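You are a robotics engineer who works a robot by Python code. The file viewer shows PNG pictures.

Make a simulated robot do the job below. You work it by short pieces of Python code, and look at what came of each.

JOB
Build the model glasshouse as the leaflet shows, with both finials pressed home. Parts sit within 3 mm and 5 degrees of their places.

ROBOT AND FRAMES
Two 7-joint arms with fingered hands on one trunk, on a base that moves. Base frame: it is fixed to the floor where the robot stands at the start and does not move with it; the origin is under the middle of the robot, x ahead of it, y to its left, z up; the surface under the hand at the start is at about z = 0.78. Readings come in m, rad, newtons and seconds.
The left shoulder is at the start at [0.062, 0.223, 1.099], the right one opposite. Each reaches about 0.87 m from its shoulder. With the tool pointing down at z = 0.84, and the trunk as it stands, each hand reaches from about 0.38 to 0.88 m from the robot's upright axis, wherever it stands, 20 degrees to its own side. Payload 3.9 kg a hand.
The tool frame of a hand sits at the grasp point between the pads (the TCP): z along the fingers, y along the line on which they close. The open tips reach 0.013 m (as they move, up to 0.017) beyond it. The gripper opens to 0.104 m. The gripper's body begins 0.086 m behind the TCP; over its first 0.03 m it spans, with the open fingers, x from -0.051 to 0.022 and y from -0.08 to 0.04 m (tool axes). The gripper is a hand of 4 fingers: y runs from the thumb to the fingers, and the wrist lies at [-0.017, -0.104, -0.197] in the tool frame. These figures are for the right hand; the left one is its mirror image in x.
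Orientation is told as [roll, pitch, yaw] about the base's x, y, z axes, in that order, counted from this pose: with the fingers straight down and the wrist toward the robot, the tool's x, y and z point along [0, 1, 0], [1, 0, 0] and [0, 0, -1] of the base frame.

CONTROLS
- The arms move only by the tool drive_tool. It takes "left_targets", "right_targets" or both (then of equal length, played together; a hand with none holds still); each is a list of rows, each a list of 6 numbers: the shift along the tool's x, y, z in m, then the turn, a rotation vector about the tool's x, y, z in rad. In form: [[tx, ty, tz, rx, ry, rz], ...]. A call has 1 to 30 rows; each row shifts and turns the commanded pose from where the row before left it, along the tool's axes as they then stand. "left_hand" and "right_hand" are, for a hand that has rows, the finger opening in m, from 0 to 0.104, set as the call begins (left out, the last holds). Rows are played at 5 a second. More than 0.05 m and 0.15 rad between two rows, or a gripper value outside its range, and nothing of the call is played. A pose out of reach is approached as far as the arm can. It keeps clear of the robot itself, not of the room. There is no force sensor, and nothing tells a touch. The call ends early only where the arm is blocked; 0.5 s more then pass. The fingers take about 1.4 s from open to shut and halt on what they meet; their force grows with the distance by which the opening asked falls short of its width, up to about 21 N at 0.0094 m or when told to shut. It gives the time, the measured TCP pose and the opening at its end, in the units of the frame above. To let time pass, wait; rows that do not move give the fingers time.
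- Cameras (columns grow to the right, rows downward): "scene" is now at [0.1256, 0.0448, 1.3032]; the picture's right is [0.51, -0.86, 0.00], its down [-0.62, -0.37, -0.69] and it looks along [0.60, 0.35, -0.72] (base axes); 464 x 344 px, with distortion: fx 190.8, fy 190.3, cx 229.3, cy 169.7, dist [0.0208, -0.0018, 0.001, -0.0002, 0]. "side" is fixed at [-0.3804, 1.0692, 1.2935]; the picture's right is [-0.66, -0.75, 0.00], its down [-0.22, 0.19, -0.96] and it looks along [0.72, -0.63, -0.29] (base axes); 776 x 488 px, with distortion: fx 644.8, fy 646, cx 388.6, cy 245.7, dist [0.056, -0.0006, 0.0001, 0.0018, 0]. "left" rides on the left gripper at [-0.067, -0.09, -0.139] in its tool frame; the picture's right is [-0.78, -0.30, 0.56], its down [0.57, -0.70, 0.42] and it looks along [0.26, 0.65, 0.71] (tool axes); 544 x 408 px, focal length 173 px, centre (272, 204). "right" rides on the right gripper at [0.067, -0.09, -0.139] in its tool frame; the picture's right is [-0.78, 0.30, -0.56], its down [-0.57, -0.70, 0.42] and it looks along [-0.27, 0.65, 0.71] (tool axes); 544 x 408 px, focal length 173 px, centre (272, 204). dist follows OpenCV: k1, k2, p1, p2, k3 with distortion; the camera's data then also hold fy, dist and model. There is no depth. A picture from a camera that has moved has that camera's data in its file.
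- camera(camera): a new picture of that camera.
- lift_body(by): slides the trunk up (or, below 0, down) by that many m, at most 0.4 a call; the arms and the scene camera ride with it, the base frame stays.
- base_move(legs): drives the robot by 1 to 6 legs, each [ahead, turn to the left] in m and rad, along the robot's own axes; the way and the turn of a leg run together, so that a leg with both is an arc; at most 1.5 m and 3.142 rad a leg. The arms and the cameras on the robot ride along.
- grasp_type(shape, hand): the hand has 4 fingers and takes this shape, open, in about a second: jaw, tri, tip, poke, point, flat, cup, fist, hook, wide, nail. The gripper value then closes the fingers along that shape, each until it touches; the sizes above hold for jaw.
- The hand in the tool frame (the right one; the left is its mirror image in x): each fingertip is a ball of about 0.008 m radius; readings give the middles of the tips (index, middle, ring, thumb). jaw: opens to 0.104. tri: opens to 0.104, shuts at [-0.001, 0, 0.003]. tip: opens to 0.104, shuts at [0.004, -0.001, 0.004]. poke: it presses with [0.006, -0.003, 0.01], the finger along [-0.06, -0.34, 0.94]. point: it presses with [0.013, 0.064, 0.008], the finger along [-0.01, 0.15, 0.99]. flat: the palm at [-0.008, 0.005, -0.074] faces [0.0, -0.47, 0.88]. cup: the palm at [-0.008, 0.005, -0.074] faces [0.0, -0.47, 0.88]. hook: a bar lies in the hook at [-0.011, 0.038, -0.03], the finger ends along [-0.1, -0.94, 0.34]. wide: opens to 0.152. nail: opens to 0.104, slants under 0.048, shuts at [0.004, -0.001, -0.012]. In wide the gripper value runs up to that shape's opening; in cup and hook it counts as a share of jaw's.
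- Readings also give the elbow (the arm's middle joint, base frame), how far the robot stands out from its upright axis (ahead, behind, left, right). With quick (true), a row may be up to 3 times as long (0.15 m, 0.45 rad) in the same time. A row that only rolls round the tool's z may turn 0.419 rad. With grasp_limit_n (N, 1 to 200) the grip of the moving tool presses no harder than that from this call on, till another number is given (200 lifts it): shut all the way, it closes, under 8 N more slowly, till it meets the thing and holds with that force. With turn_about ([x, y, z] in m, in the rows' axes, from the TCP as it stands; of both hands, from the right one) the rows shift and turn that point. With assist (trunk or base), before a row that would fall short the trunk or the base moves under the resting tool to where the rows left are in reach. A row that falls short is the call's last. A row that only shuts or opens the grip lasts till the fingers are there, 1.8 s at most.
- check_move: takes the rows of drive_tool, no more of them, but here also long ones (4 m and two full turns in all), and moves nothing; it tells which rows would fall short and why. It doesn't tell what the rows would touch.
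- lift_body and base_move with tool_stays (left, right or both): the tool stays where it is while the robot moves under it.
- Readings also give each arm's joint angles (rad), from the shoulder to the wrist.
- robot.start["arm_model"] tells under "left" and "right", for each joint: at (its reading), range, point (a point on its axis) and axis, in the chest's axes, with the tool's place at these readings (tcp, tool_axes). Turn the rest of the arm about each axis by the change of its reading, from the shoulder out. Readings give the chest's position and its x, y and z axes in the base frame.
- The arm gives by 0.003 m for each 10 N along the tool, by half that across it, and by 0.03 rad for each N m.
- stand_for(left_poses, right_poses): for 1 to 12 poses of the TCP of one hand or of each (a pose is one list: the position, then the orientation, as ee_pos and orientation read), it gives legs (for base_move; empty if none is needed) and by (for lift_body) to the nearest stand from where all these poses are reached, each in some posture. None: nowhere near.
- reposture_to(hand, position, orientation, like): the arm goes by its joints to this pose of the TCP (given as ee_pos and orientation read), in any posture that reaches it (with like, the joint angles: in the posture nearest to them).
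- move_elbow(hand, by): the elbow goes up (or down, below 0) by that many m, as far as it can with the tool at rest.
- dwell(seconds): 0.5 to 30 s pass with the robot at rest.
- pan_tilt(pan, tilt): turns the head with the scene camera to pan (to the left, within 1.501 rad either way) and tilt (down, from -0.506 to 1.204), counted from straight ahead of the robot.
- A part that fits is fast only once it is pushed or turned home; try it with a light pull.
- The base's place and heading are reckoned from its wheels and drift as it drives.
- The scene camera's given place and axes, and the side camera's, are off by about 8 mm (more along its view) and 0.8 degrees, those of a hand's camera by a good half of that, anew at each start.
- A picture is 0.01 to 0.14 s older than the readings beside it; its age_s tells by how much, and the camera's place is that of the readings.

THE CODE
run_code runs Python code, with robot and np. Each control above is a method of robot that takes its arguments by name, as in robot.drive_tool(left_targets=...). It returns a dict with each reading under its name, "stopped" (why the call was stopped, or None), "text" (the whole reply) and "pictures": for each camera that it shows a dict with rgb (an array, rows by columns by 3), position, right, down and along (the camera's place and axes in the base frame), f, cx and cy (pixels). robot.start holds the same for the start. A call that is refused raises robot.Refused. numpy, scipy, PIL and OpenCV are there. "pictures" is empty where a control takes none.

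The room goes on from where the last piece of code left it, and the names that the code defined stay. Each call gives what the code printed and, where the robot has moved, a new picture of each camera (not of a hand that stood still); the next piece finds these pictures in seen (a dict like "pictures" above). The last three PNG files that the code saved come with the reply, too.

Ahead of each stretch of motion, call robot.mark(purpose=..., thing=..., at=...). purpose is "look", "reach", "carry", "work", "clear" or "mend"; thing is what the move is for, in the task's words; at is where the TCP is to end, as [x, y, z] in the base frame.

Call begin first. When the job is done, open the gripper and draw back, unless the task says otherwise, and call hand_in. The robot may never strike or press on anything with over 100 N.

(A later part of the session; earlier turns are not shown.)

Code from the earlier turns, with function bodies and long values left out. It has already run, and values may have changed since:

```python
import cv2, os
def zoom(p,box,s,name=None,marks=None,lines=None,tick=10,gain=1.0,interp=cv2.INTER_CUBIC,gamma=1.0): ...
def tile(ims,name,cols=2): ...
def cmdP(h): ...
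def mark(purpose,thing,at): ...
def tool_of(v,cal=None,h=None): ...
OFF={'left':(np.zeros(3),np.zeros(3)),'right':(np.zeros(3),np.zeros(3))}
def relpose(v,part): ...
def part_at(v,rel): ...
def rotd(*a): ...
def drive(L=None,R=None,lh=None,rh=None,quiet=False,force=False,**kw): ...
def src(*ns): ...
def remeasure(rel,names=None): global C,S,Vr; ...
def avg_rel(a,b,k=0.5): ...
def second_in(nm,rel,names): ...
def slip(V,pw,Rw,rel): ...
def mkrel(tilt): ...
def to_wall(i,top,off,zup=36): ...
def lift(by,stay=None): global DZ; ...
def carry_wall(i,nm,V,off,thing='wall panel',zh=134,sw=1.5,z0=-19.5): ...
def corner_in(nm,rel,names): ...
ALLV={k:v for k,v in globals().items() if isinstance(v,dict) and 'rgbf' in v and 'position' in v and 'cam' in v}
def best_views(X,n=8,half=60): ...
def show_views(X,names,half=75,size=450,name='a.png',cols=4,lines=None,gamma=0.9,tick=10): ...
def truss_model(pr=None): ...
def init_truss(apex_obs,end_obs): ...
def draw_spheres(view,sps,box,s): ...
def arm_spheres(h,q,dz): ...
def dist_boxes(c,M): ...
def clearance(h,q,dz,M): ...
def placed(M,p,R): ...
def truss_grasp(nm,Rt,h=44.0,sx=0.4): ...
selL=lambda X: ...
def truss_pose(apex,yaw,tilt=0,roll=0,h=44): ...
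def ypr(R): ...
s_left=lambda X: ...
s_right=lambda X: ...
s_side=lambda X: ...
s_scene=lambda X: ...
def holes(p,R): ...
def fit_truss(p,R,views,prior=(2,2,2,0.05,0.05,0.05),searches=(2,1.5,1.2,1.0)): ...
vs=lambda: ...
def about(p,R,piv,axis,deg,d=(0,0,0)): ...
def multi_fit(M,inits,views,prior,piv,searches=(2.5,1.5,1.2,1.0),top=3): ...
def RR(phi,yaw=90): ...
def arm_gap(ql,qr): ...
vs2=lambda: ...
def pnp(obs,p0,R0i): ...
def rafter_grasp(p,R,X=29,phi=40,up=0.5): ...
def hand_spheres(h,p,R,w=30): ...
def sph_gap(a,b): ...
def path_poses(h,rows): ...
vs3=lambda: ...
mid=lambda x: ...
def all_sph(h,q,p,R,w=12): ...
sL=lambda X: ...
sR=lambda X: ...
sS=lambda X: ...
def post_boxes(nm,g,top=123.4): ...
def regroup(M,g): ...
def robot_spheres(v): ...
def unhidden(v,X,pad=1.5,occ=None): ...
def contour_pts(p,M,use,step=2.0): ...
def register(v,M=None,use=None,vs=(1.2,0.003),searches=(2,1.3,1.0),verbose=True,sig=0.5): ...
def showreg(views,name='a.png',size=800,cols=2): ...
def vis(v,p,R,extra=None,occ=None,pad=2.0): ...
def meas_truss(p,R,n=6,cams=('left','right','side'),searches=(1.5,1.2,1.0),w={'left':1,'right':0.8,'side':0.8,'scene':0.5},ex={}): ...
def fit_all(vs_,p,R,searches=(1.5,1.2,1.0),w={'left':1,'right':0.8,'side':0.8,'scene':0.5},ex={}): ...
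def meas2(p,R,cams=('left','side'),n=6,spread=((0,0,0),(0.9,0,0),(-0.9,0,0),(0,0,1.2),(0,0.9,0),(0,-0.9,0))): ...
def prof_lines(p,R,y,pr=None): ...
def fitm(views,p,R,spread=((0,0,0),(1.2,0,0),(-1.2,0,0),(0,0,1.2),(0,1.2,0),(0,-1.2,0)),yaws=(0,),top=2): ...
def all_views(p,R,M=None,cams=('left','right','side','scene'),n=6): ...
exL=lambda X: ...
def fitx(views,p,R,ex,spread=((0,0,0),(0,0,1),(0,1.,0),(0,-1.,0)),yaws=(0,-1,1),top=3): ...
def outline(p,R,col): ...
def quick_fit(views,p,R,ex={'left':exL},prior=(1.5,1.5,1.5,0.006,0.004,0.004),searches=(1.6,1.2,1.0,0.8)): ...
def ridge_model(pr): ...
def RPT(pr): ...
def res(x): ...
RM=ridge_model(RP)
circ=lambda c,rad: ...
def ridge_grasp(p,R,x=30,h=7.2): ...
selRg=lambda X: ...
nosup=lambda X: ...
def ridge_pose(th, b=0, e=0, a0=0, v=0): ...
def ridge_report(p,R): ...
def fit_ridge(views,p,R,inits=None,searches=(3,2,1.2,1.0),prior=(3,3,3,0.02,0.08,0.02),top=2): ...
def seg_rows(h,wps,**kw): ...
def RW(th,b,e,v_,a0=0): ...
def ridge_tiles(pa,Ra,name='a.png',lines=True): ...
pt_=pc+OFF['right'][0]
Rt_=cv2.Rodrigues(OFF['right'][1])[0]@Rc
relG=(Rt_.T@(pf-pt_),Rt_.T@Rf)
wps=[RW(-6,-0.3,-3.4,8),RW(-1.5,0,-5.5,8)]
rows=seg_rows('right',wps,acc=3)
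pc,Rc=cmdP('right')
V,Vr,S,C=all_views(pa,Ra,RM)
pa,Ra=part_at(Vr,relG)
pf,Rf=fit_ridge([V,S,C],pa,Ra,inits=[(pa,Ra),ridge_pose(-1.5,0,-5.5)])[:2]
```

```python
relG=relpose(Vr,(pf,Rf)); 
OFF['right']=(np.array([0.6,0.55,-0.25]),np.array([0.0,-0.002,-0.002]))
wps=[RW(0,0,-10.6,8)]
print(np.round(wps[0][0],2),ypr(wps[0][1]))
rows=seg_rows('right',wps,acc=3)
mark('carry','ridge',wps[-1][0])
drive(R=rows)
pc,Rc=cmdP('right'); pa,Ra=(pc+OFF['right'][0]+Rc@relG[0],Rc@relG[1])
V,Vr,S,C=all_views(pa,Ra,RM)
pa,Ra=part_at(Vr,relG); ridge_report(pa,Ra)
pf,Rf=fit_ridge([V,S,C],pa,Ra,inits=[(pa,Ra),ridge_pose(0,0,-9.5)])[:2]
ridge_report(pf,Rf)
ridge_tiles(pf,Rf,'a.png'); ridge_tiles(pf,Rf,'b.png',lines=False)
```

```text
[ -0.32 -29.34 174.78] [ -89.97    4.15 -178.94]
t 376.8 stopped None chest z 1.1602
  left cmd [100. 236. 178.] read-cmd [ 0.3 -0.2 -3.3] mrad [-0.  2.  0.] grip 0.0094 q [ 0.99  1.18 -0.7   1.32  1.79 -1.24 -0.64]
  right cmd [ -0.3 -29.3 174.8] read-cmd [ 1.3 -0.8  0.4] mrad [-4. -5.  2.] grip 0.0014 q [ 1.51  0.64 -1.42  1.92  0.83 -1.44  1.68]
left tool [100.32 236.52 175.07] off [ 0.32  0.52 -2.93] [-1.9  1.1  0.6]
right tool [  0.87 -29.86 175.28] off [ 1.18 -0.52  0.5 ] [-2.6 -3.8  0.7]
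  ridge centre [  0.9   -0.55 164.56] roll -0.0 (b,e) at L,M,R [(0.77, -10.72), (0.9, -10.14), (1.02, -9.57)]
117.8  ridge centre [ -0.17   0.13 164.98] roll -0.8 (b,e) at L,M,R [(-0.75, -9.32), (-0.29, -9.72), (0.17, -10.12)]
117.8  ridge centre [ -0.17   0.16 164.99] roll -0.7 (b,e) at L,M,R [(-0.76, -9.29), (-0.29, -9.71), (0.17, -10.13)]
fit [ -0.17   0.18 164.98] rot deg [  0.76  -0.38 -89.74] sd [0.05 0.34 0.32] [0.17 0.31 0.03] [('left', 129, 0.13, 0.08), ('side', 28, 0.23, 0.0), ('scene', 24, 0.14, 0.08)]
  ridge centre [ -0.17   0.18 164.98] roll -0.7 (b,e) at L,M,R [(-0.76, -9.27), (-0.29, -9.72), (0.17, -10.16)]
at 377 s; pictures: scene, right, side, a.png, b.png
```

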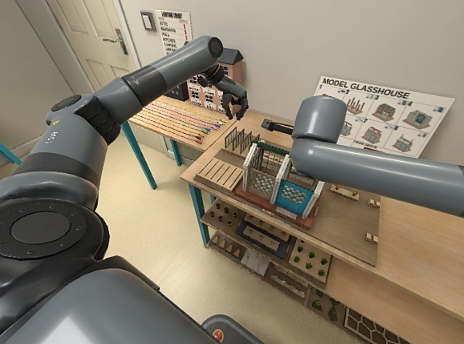

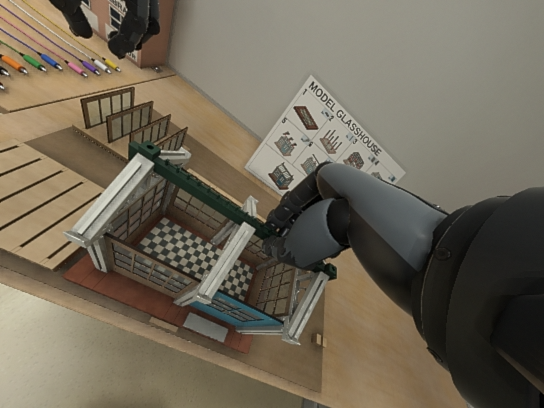

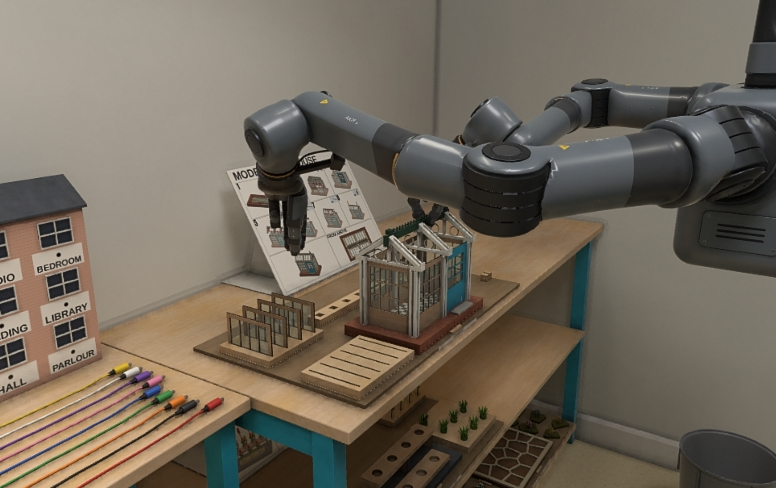

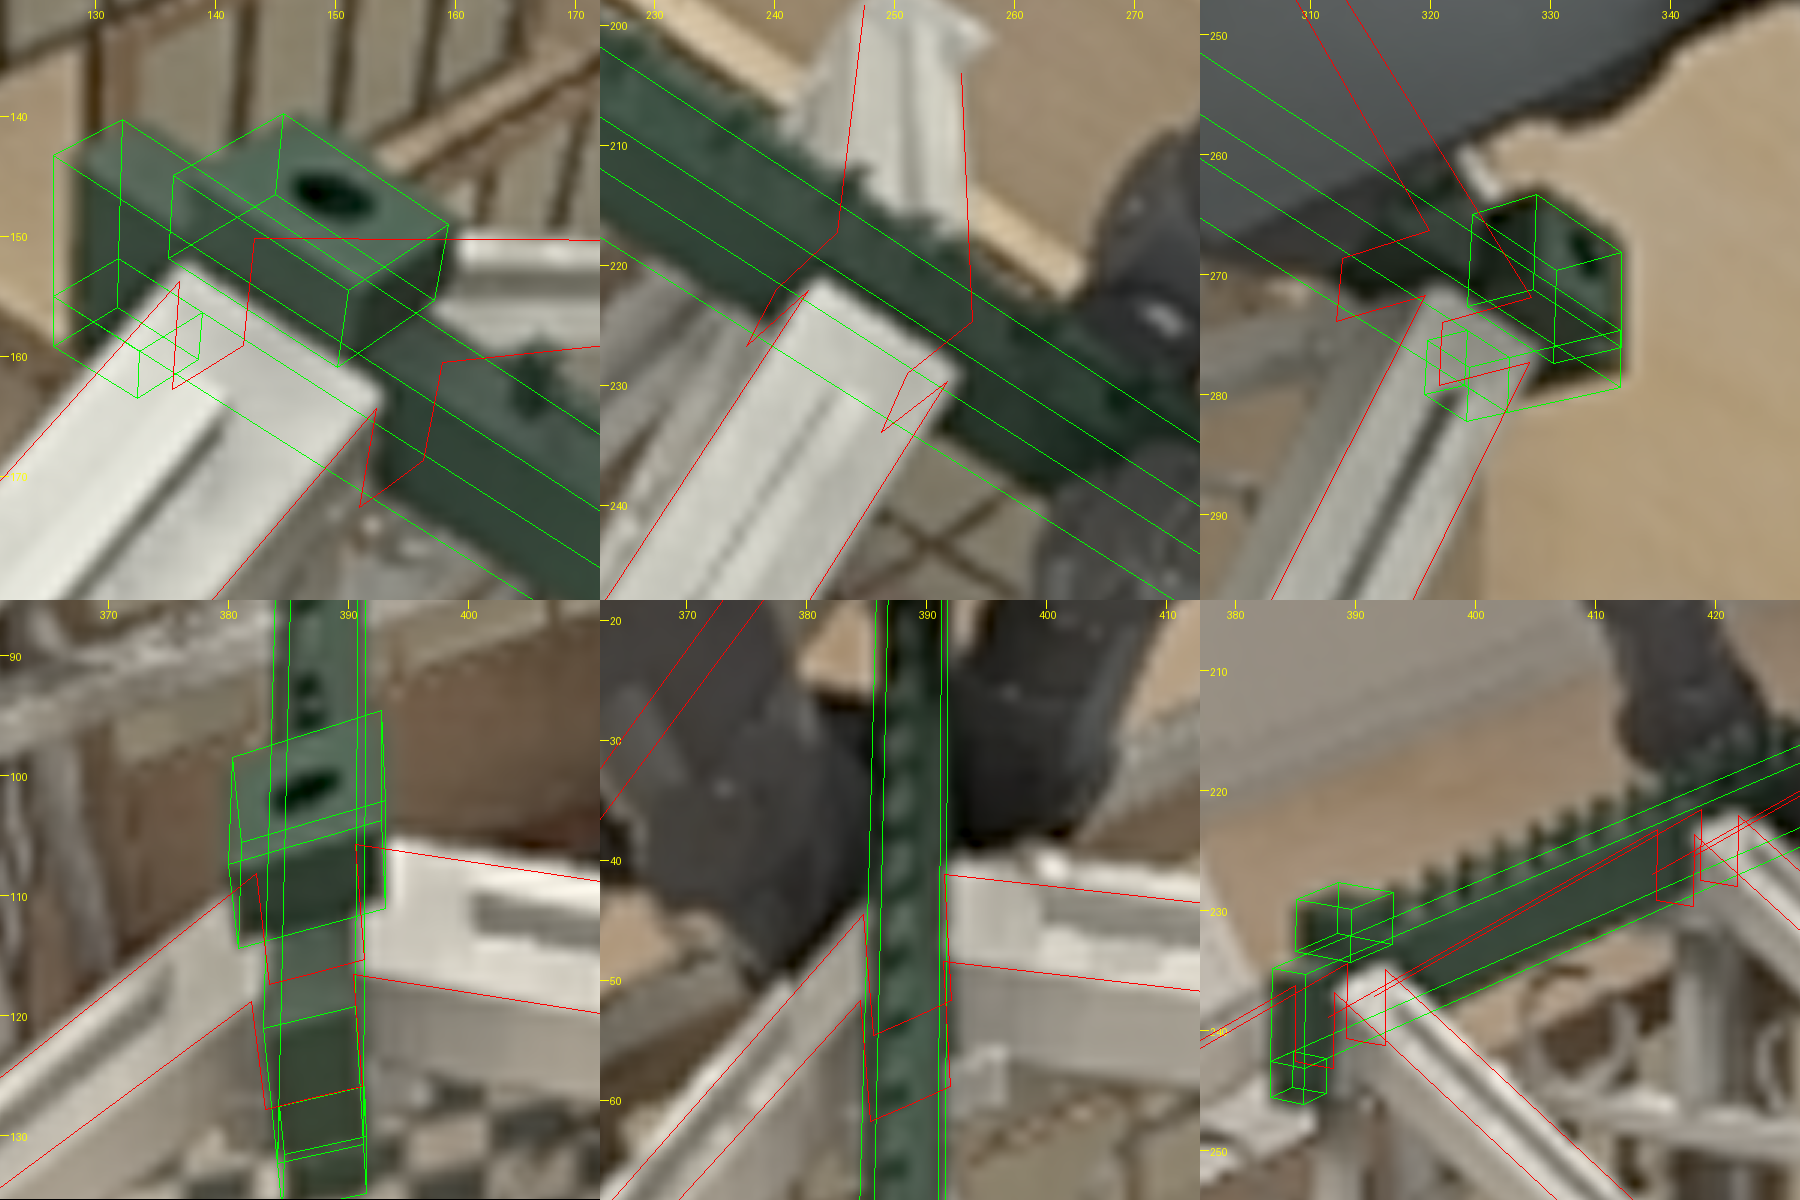

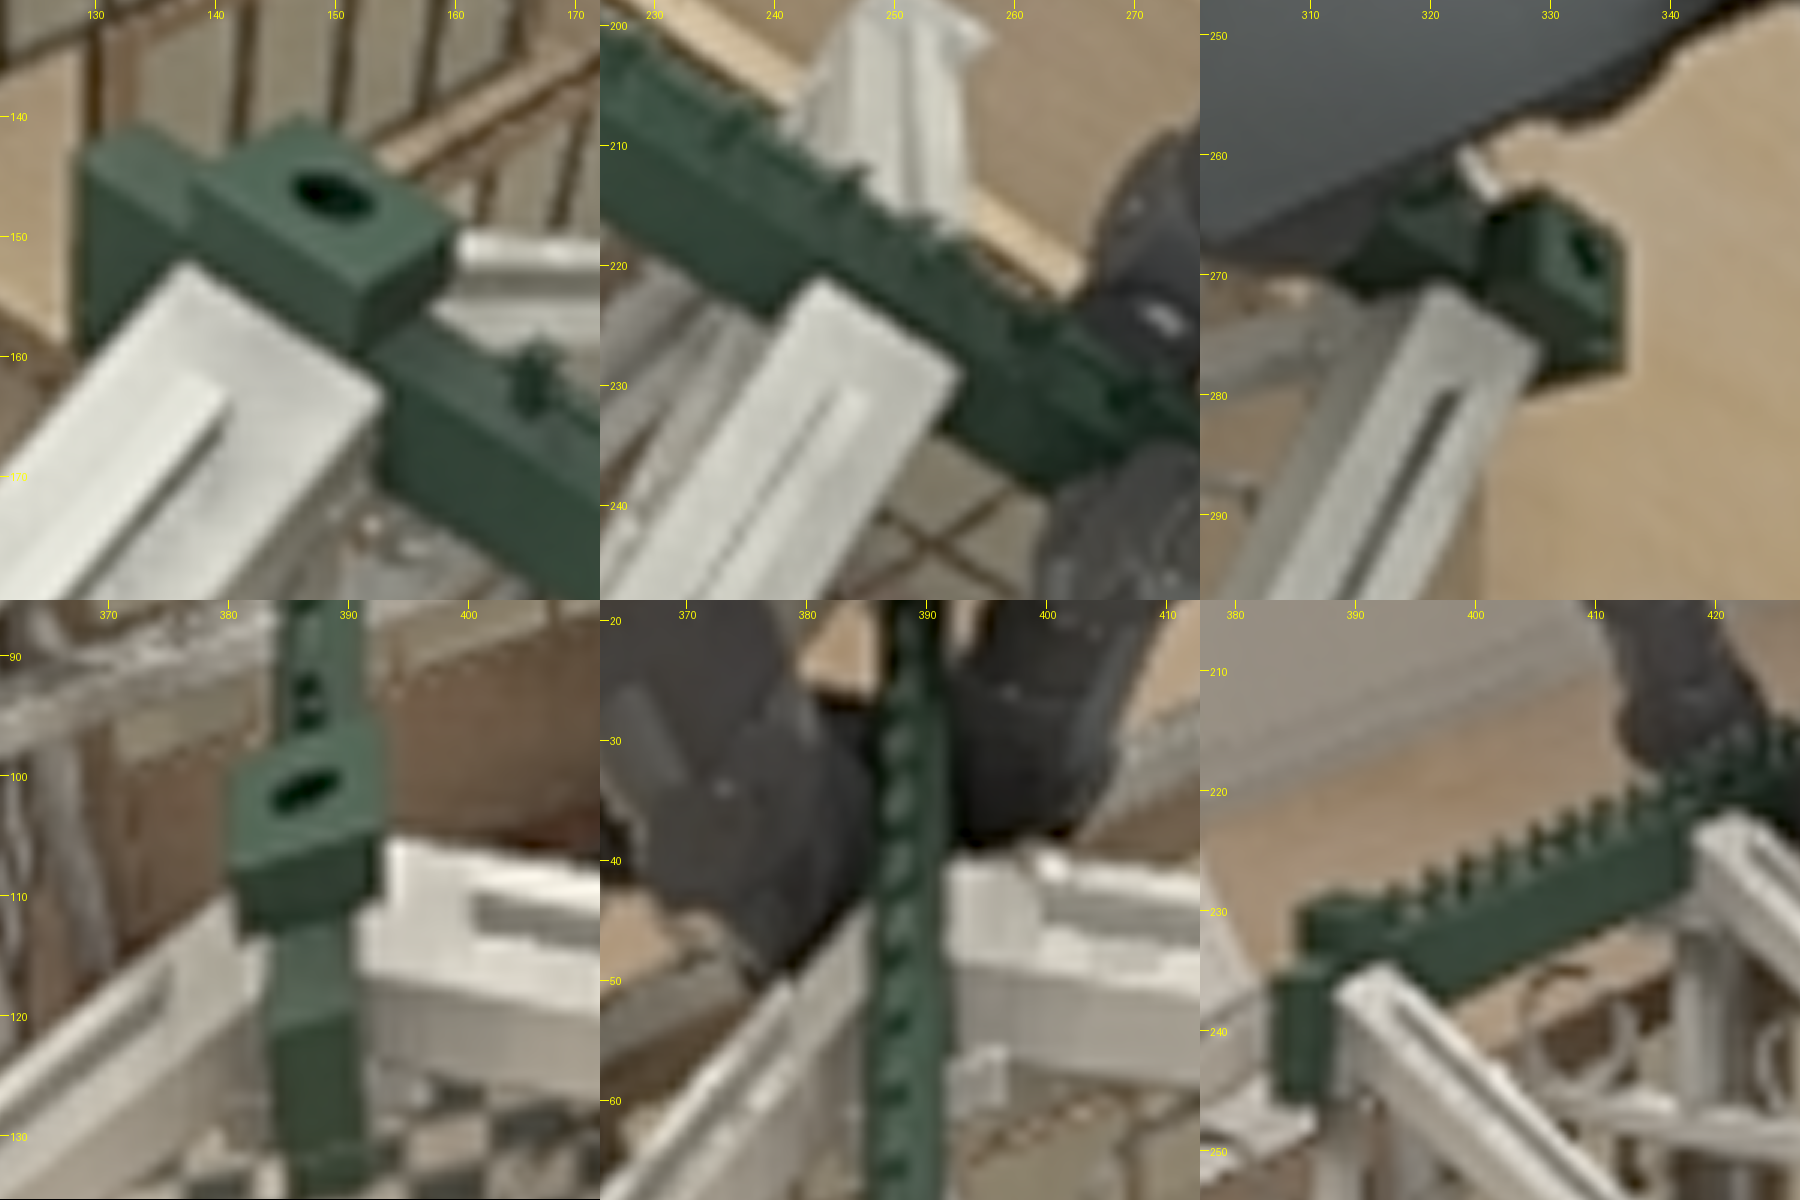

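```python
ALLV['VG1']=V; ALLV['VG2']=Vr; ALLV['SG1']=S; ALLV['CG1']=C
print(list(ALLV.keys()))
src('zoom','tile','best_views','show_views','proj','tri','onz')
tile([zoom(V,(0,0,544,408),3,gamma=0.8)],'a.png',1)
tile([zoom(Vr,(60,70,220,200),10,gamma=0.8)],'b.png',1)
tile([zoom(S,(205,280,340,385),12,gamma=0.8)],'c.png',1)
```

```text
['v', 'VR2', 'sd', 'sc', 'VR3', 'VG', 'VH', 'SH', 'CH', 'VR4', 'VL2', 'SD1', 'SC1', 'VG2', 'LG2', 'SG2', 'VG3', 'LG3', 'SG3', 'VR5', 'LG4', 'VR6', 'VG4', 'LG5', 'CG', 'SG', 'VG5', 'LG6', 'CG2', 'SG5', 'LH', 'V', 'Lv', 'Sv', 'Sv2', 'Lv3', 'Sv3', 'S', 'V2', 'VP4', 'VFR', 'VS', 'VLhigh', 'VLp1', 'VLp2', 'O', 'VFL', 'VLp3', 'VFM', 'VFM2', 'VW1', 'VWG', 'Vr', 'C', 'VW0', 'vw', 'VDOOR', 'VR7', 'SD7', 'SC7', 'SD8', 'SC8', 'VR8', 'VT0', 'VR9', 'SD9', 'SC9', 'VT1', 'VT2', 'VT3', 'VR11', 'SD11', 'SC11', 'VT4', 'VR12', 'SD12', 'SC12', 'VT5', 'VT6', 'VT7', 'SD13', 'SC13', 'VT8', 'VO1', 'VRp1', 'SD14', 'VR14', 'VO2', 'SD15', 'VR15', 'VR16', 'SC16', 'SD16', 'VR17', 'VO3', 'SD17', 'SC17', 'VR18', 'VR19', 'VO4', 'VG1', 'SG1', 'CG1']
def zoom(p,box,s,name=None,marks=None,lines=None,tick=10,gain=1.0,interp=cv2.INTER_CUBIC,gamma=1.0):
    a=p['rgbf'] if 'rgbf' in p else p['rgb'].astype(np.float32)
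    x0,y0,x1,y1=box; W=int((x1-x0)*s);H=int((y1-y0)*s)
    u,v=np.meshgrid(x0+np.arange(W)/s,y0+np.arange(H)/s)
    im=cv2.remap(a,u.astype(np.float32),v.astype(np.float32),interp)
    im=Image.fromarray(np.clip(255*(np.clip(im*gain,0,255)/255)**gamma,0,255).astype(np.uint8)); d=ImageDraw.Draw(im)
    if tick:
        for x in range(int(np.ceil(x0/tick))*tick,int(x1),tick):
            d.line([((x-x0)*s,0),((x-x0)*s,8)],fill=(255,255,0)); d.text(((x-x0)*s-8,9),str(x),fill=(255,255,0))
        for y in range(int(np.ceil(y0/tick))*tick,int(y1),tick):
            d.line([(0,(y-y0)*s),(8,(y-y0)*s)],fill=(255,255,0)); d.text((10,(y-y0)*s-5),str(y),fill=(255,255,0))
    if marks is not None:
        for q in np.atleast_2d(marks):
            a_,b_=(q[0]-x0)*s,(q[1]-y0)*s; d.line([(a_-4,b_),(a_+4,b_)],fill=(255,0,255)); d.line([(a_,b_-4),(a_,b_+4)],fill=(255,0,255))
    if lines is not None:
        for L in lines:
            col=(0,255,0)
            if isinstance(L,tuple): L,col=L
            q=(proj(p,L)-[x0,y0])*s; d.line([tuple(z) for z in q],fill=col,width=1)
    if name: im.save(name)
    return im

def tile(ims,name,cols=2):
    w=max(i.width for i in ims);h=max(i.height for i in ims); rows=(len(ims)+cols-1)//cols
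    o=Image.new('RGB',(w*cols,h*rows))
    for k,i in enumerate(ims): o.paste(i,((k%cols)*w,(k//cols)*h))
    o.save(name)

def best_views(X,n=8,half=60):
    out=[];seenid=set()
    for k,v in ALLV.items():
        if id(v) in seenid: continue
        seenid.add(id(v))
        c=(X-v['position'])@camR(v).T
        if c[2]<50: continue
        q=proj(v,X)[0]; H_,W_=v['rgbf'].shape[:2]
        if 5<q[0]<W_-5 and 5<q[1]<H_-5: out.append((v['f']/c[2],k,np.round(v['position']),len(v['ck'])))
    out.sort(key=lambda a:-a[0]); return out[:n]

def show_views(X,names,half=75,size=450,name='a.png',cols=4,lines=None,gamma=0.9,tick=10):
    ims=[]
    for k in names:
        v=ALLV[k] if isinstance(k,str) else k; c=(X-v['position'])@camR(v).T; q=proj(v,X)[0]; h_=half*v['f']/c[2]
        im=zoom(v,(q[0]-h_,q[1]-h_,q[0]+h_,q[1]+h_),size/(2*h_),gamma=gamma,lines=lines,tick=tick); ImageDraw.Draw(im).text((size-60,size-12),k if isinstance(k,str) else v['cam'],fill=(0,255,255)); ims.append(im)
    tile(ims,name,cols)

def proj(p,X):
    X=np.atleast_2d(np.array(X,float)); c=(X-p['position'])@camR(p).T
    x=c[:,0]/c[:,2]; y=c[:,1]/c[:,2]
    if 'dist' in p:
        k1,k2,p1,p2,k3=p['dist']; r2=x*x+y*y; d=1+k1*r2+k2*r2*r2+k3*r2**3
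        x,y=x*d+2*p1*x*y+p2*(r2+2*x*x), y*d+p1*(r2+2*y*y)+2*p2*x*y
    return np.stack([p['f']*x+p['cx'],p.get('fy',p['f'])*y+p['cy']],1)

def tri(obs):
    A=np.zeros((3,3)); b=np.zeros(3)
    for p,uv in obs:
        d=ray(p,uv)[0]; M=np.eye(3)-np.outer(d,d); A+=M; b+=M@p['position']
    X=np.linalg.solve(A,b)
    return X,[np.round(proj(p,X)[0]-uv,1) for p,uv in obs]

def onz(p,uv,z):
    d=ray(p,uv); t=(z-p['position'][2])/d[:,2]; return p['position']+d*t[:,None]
at 377 s; pictures: a.png, b.png, c.png
```

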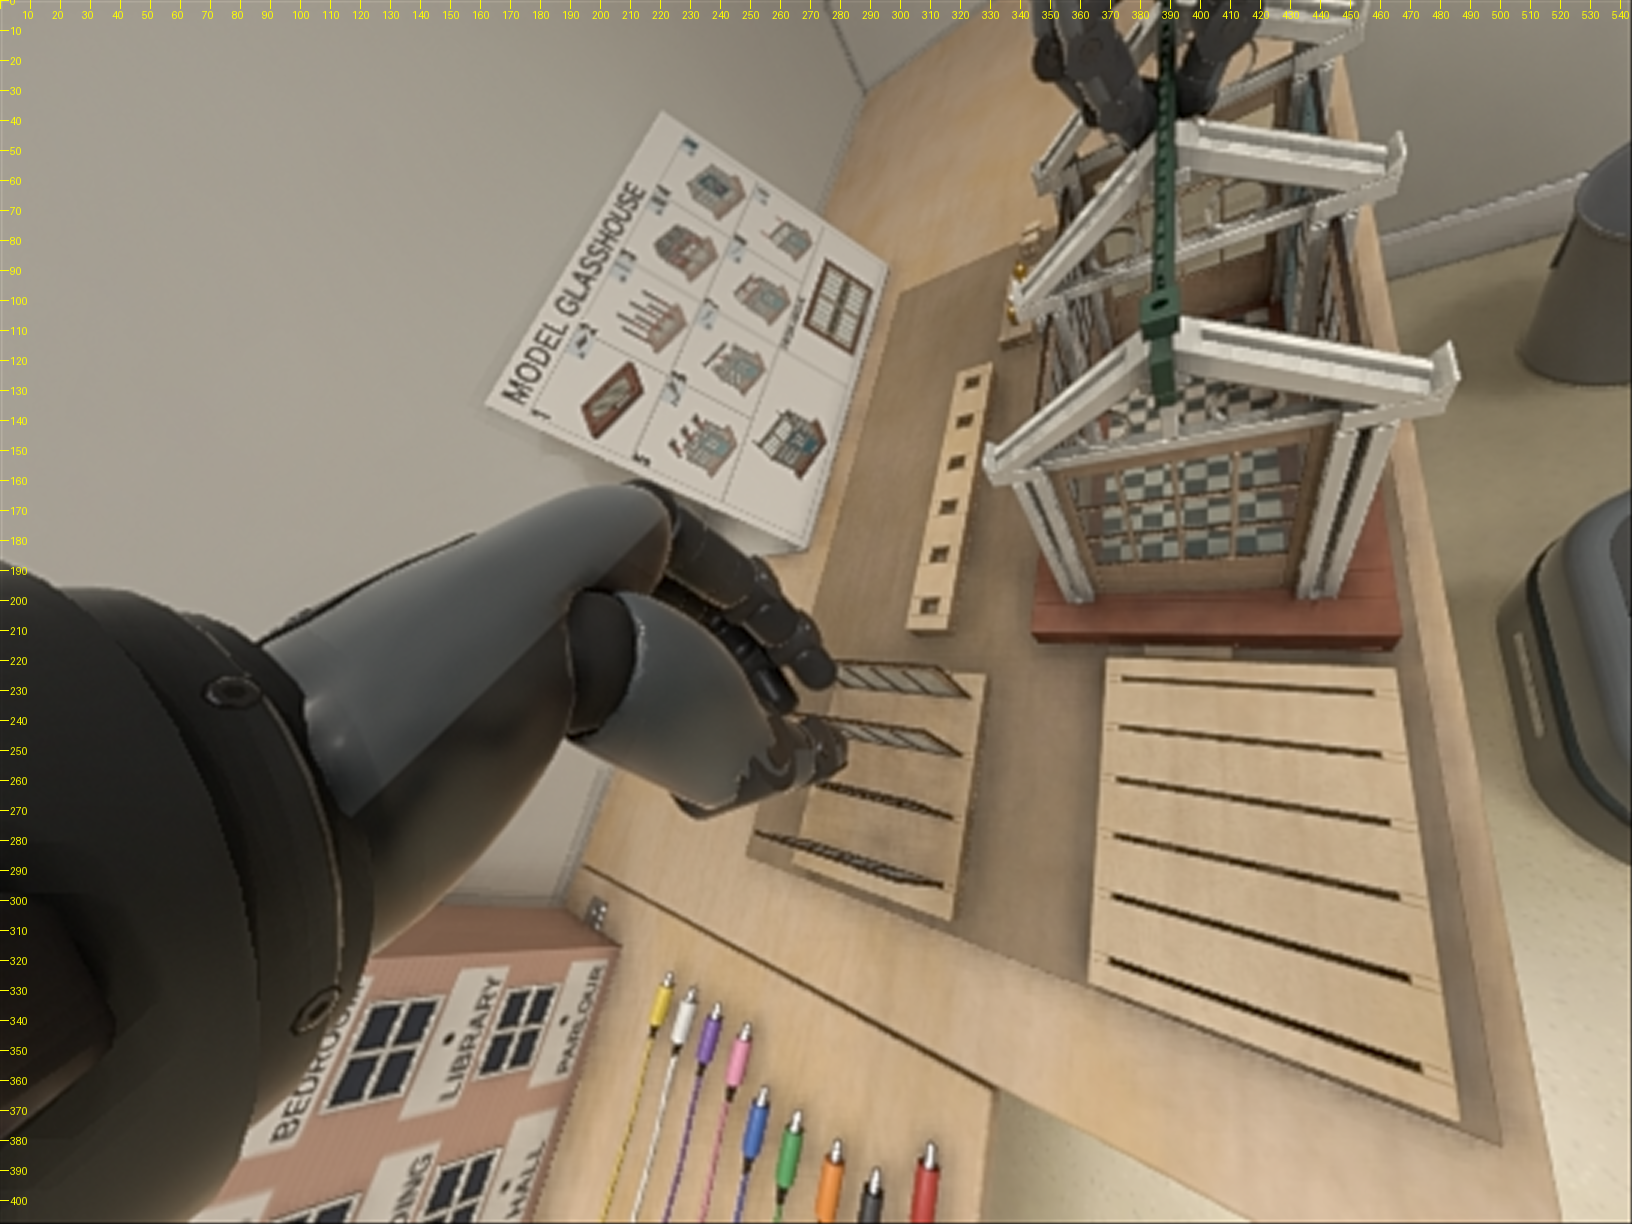

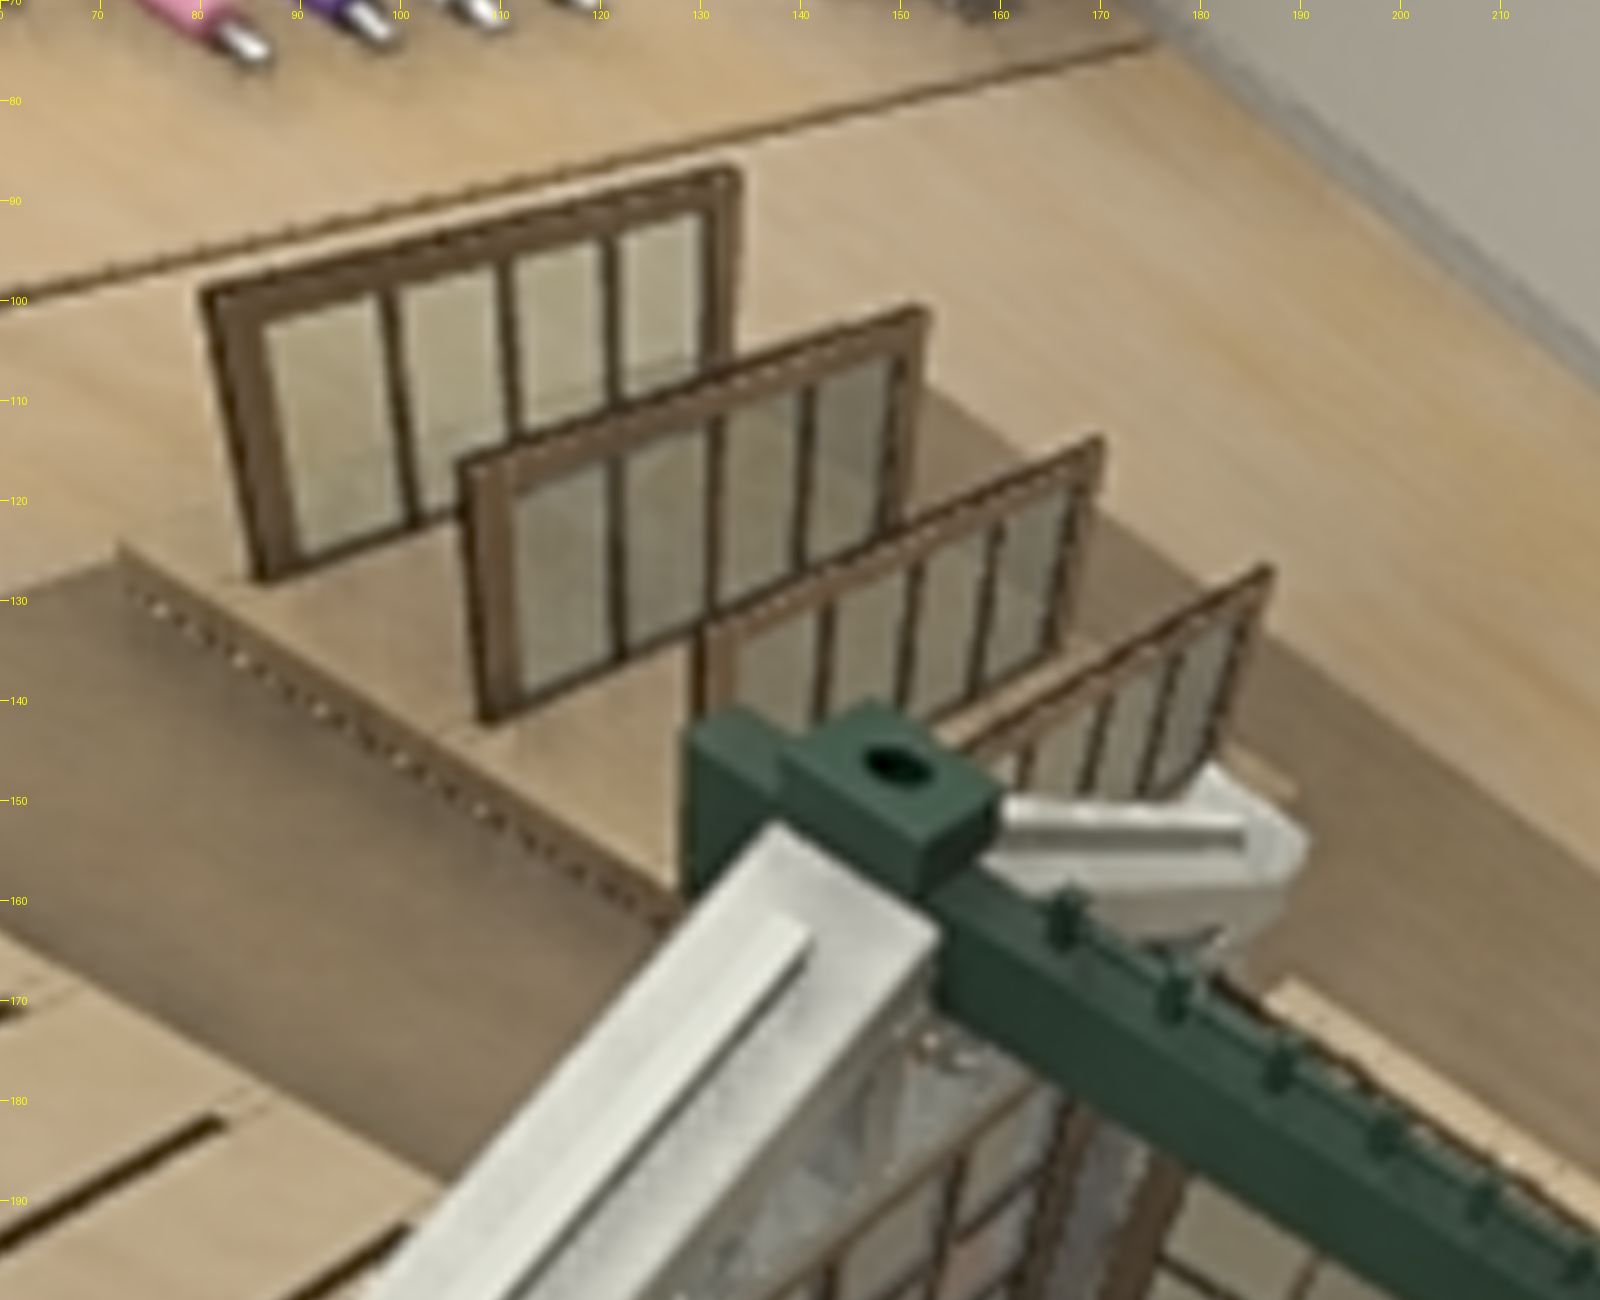

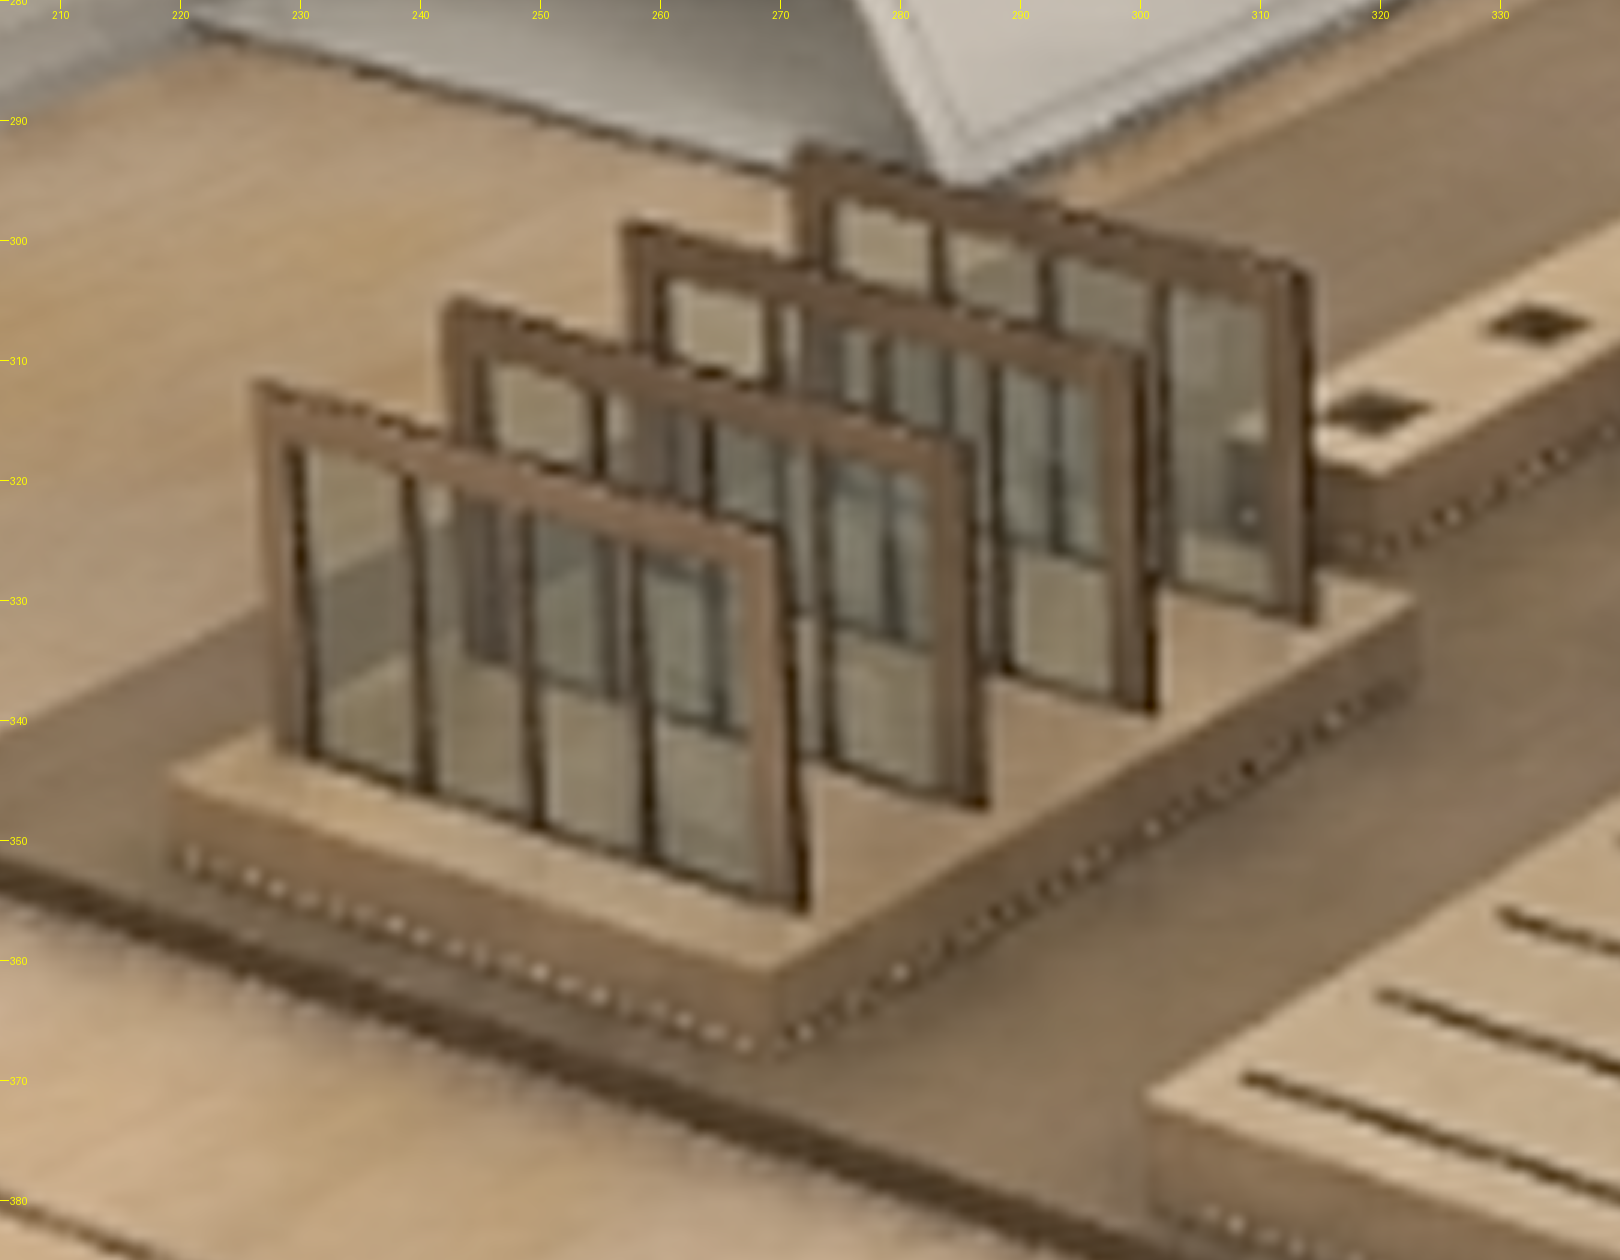

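```python
bv=best_views(np.array([165,232,20.]),24)
for b in bv: print(b)
show_views(np.array([165,232,20.]),[b[1] for b in bv[:12]],half=100,size=450,name='a.png')
show_views(np.array([165,232,20.]),[b[1] for b in bv[12:24]],half=100,size=450,name='b.png')
```

```text
(np.float64(0.7952133128458169), 'VH', array([-117.,  -11.,  273.]), 119)
(np.float64(0.7176113399629921), 'VT8', array([-61., 273., 220.]), 48)
(np.float64(0.7156751611252813), 'VT7', array([-64., 272., 221.]), 50)
(np.float64(0.6361000051377689), 'VT1', array([ 57., -88., 178.]), 71)
(np.float64(0.6330146465315011), 'VT2', array([ 56., -88., 179.]), 74)
(np.float64(0.5734404812848338), 'VLp1', array([ 95.,  15., 246.]), 13)
(np.float64(0.5627727716916037), 'SH', array([-572., 1019.,  482.]), 0)
(np.float64(0.5627727716916037), 'SD1', array([-572., 1019.,  482.]), 0)
(np.float64(0.5627727716916037), 'SG2', array([-572., 1019.,  482.]), 0)
(np.float64(0.5627727716916037), 'SG3', array([-572., 1019.,  482.]), 0)
(np.float64(0.5627727716916037), 'SG', array([-572., 1019.,  482.]), 0)
(np.float64(0.5627727716916037), 'SG5', array([-572., 1019.,  482.]), 0)
(np.float64(0.5627727716916037), 'Sv', array([-572., 1019.,  482.]), 0)
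(np.float64(0.5627727716916037), 'Sv2', array([-572., 1019.,  482.]), 0)
(np.float64(0.5627727716916037), 'Sv3', array([-572., 1019.,  482.]), 0)
(np.float64(0.5627727716916037), 'S', array([-572., 1019.,  482.]), 0)
(np.float64(0.5627727716916037), 'SD8', array([-572., 1019.,  482.]), 0)
(np.float64(0.5627727716916037), 'SD9', array([-572., 1019.,  482.]), 0)
(np.float64(0.5627727716916037), 'SD11', array([-572., 1019.,  482.]), 0)
(np.float64(0.5627727716916037), 'SD12', array([-572., 1019.,  482.]), 0)
(np.float64(0.5627727716916037), 'SD13', array([-572., 1019.,  482.]), 0)
(np.float64(0.5627643562744218), 'SD16', array([-572., 1018.,  482.]), 0)
(np.float64(0.5627378456933885), 'SD17', array([-572., 1018.,  482.]), 0)
(np.float64(0.5627312541082719), 'SD15', array([-572., 1018.,  482.]), 0)
at 377 s; pictures: a.png, b.png
```

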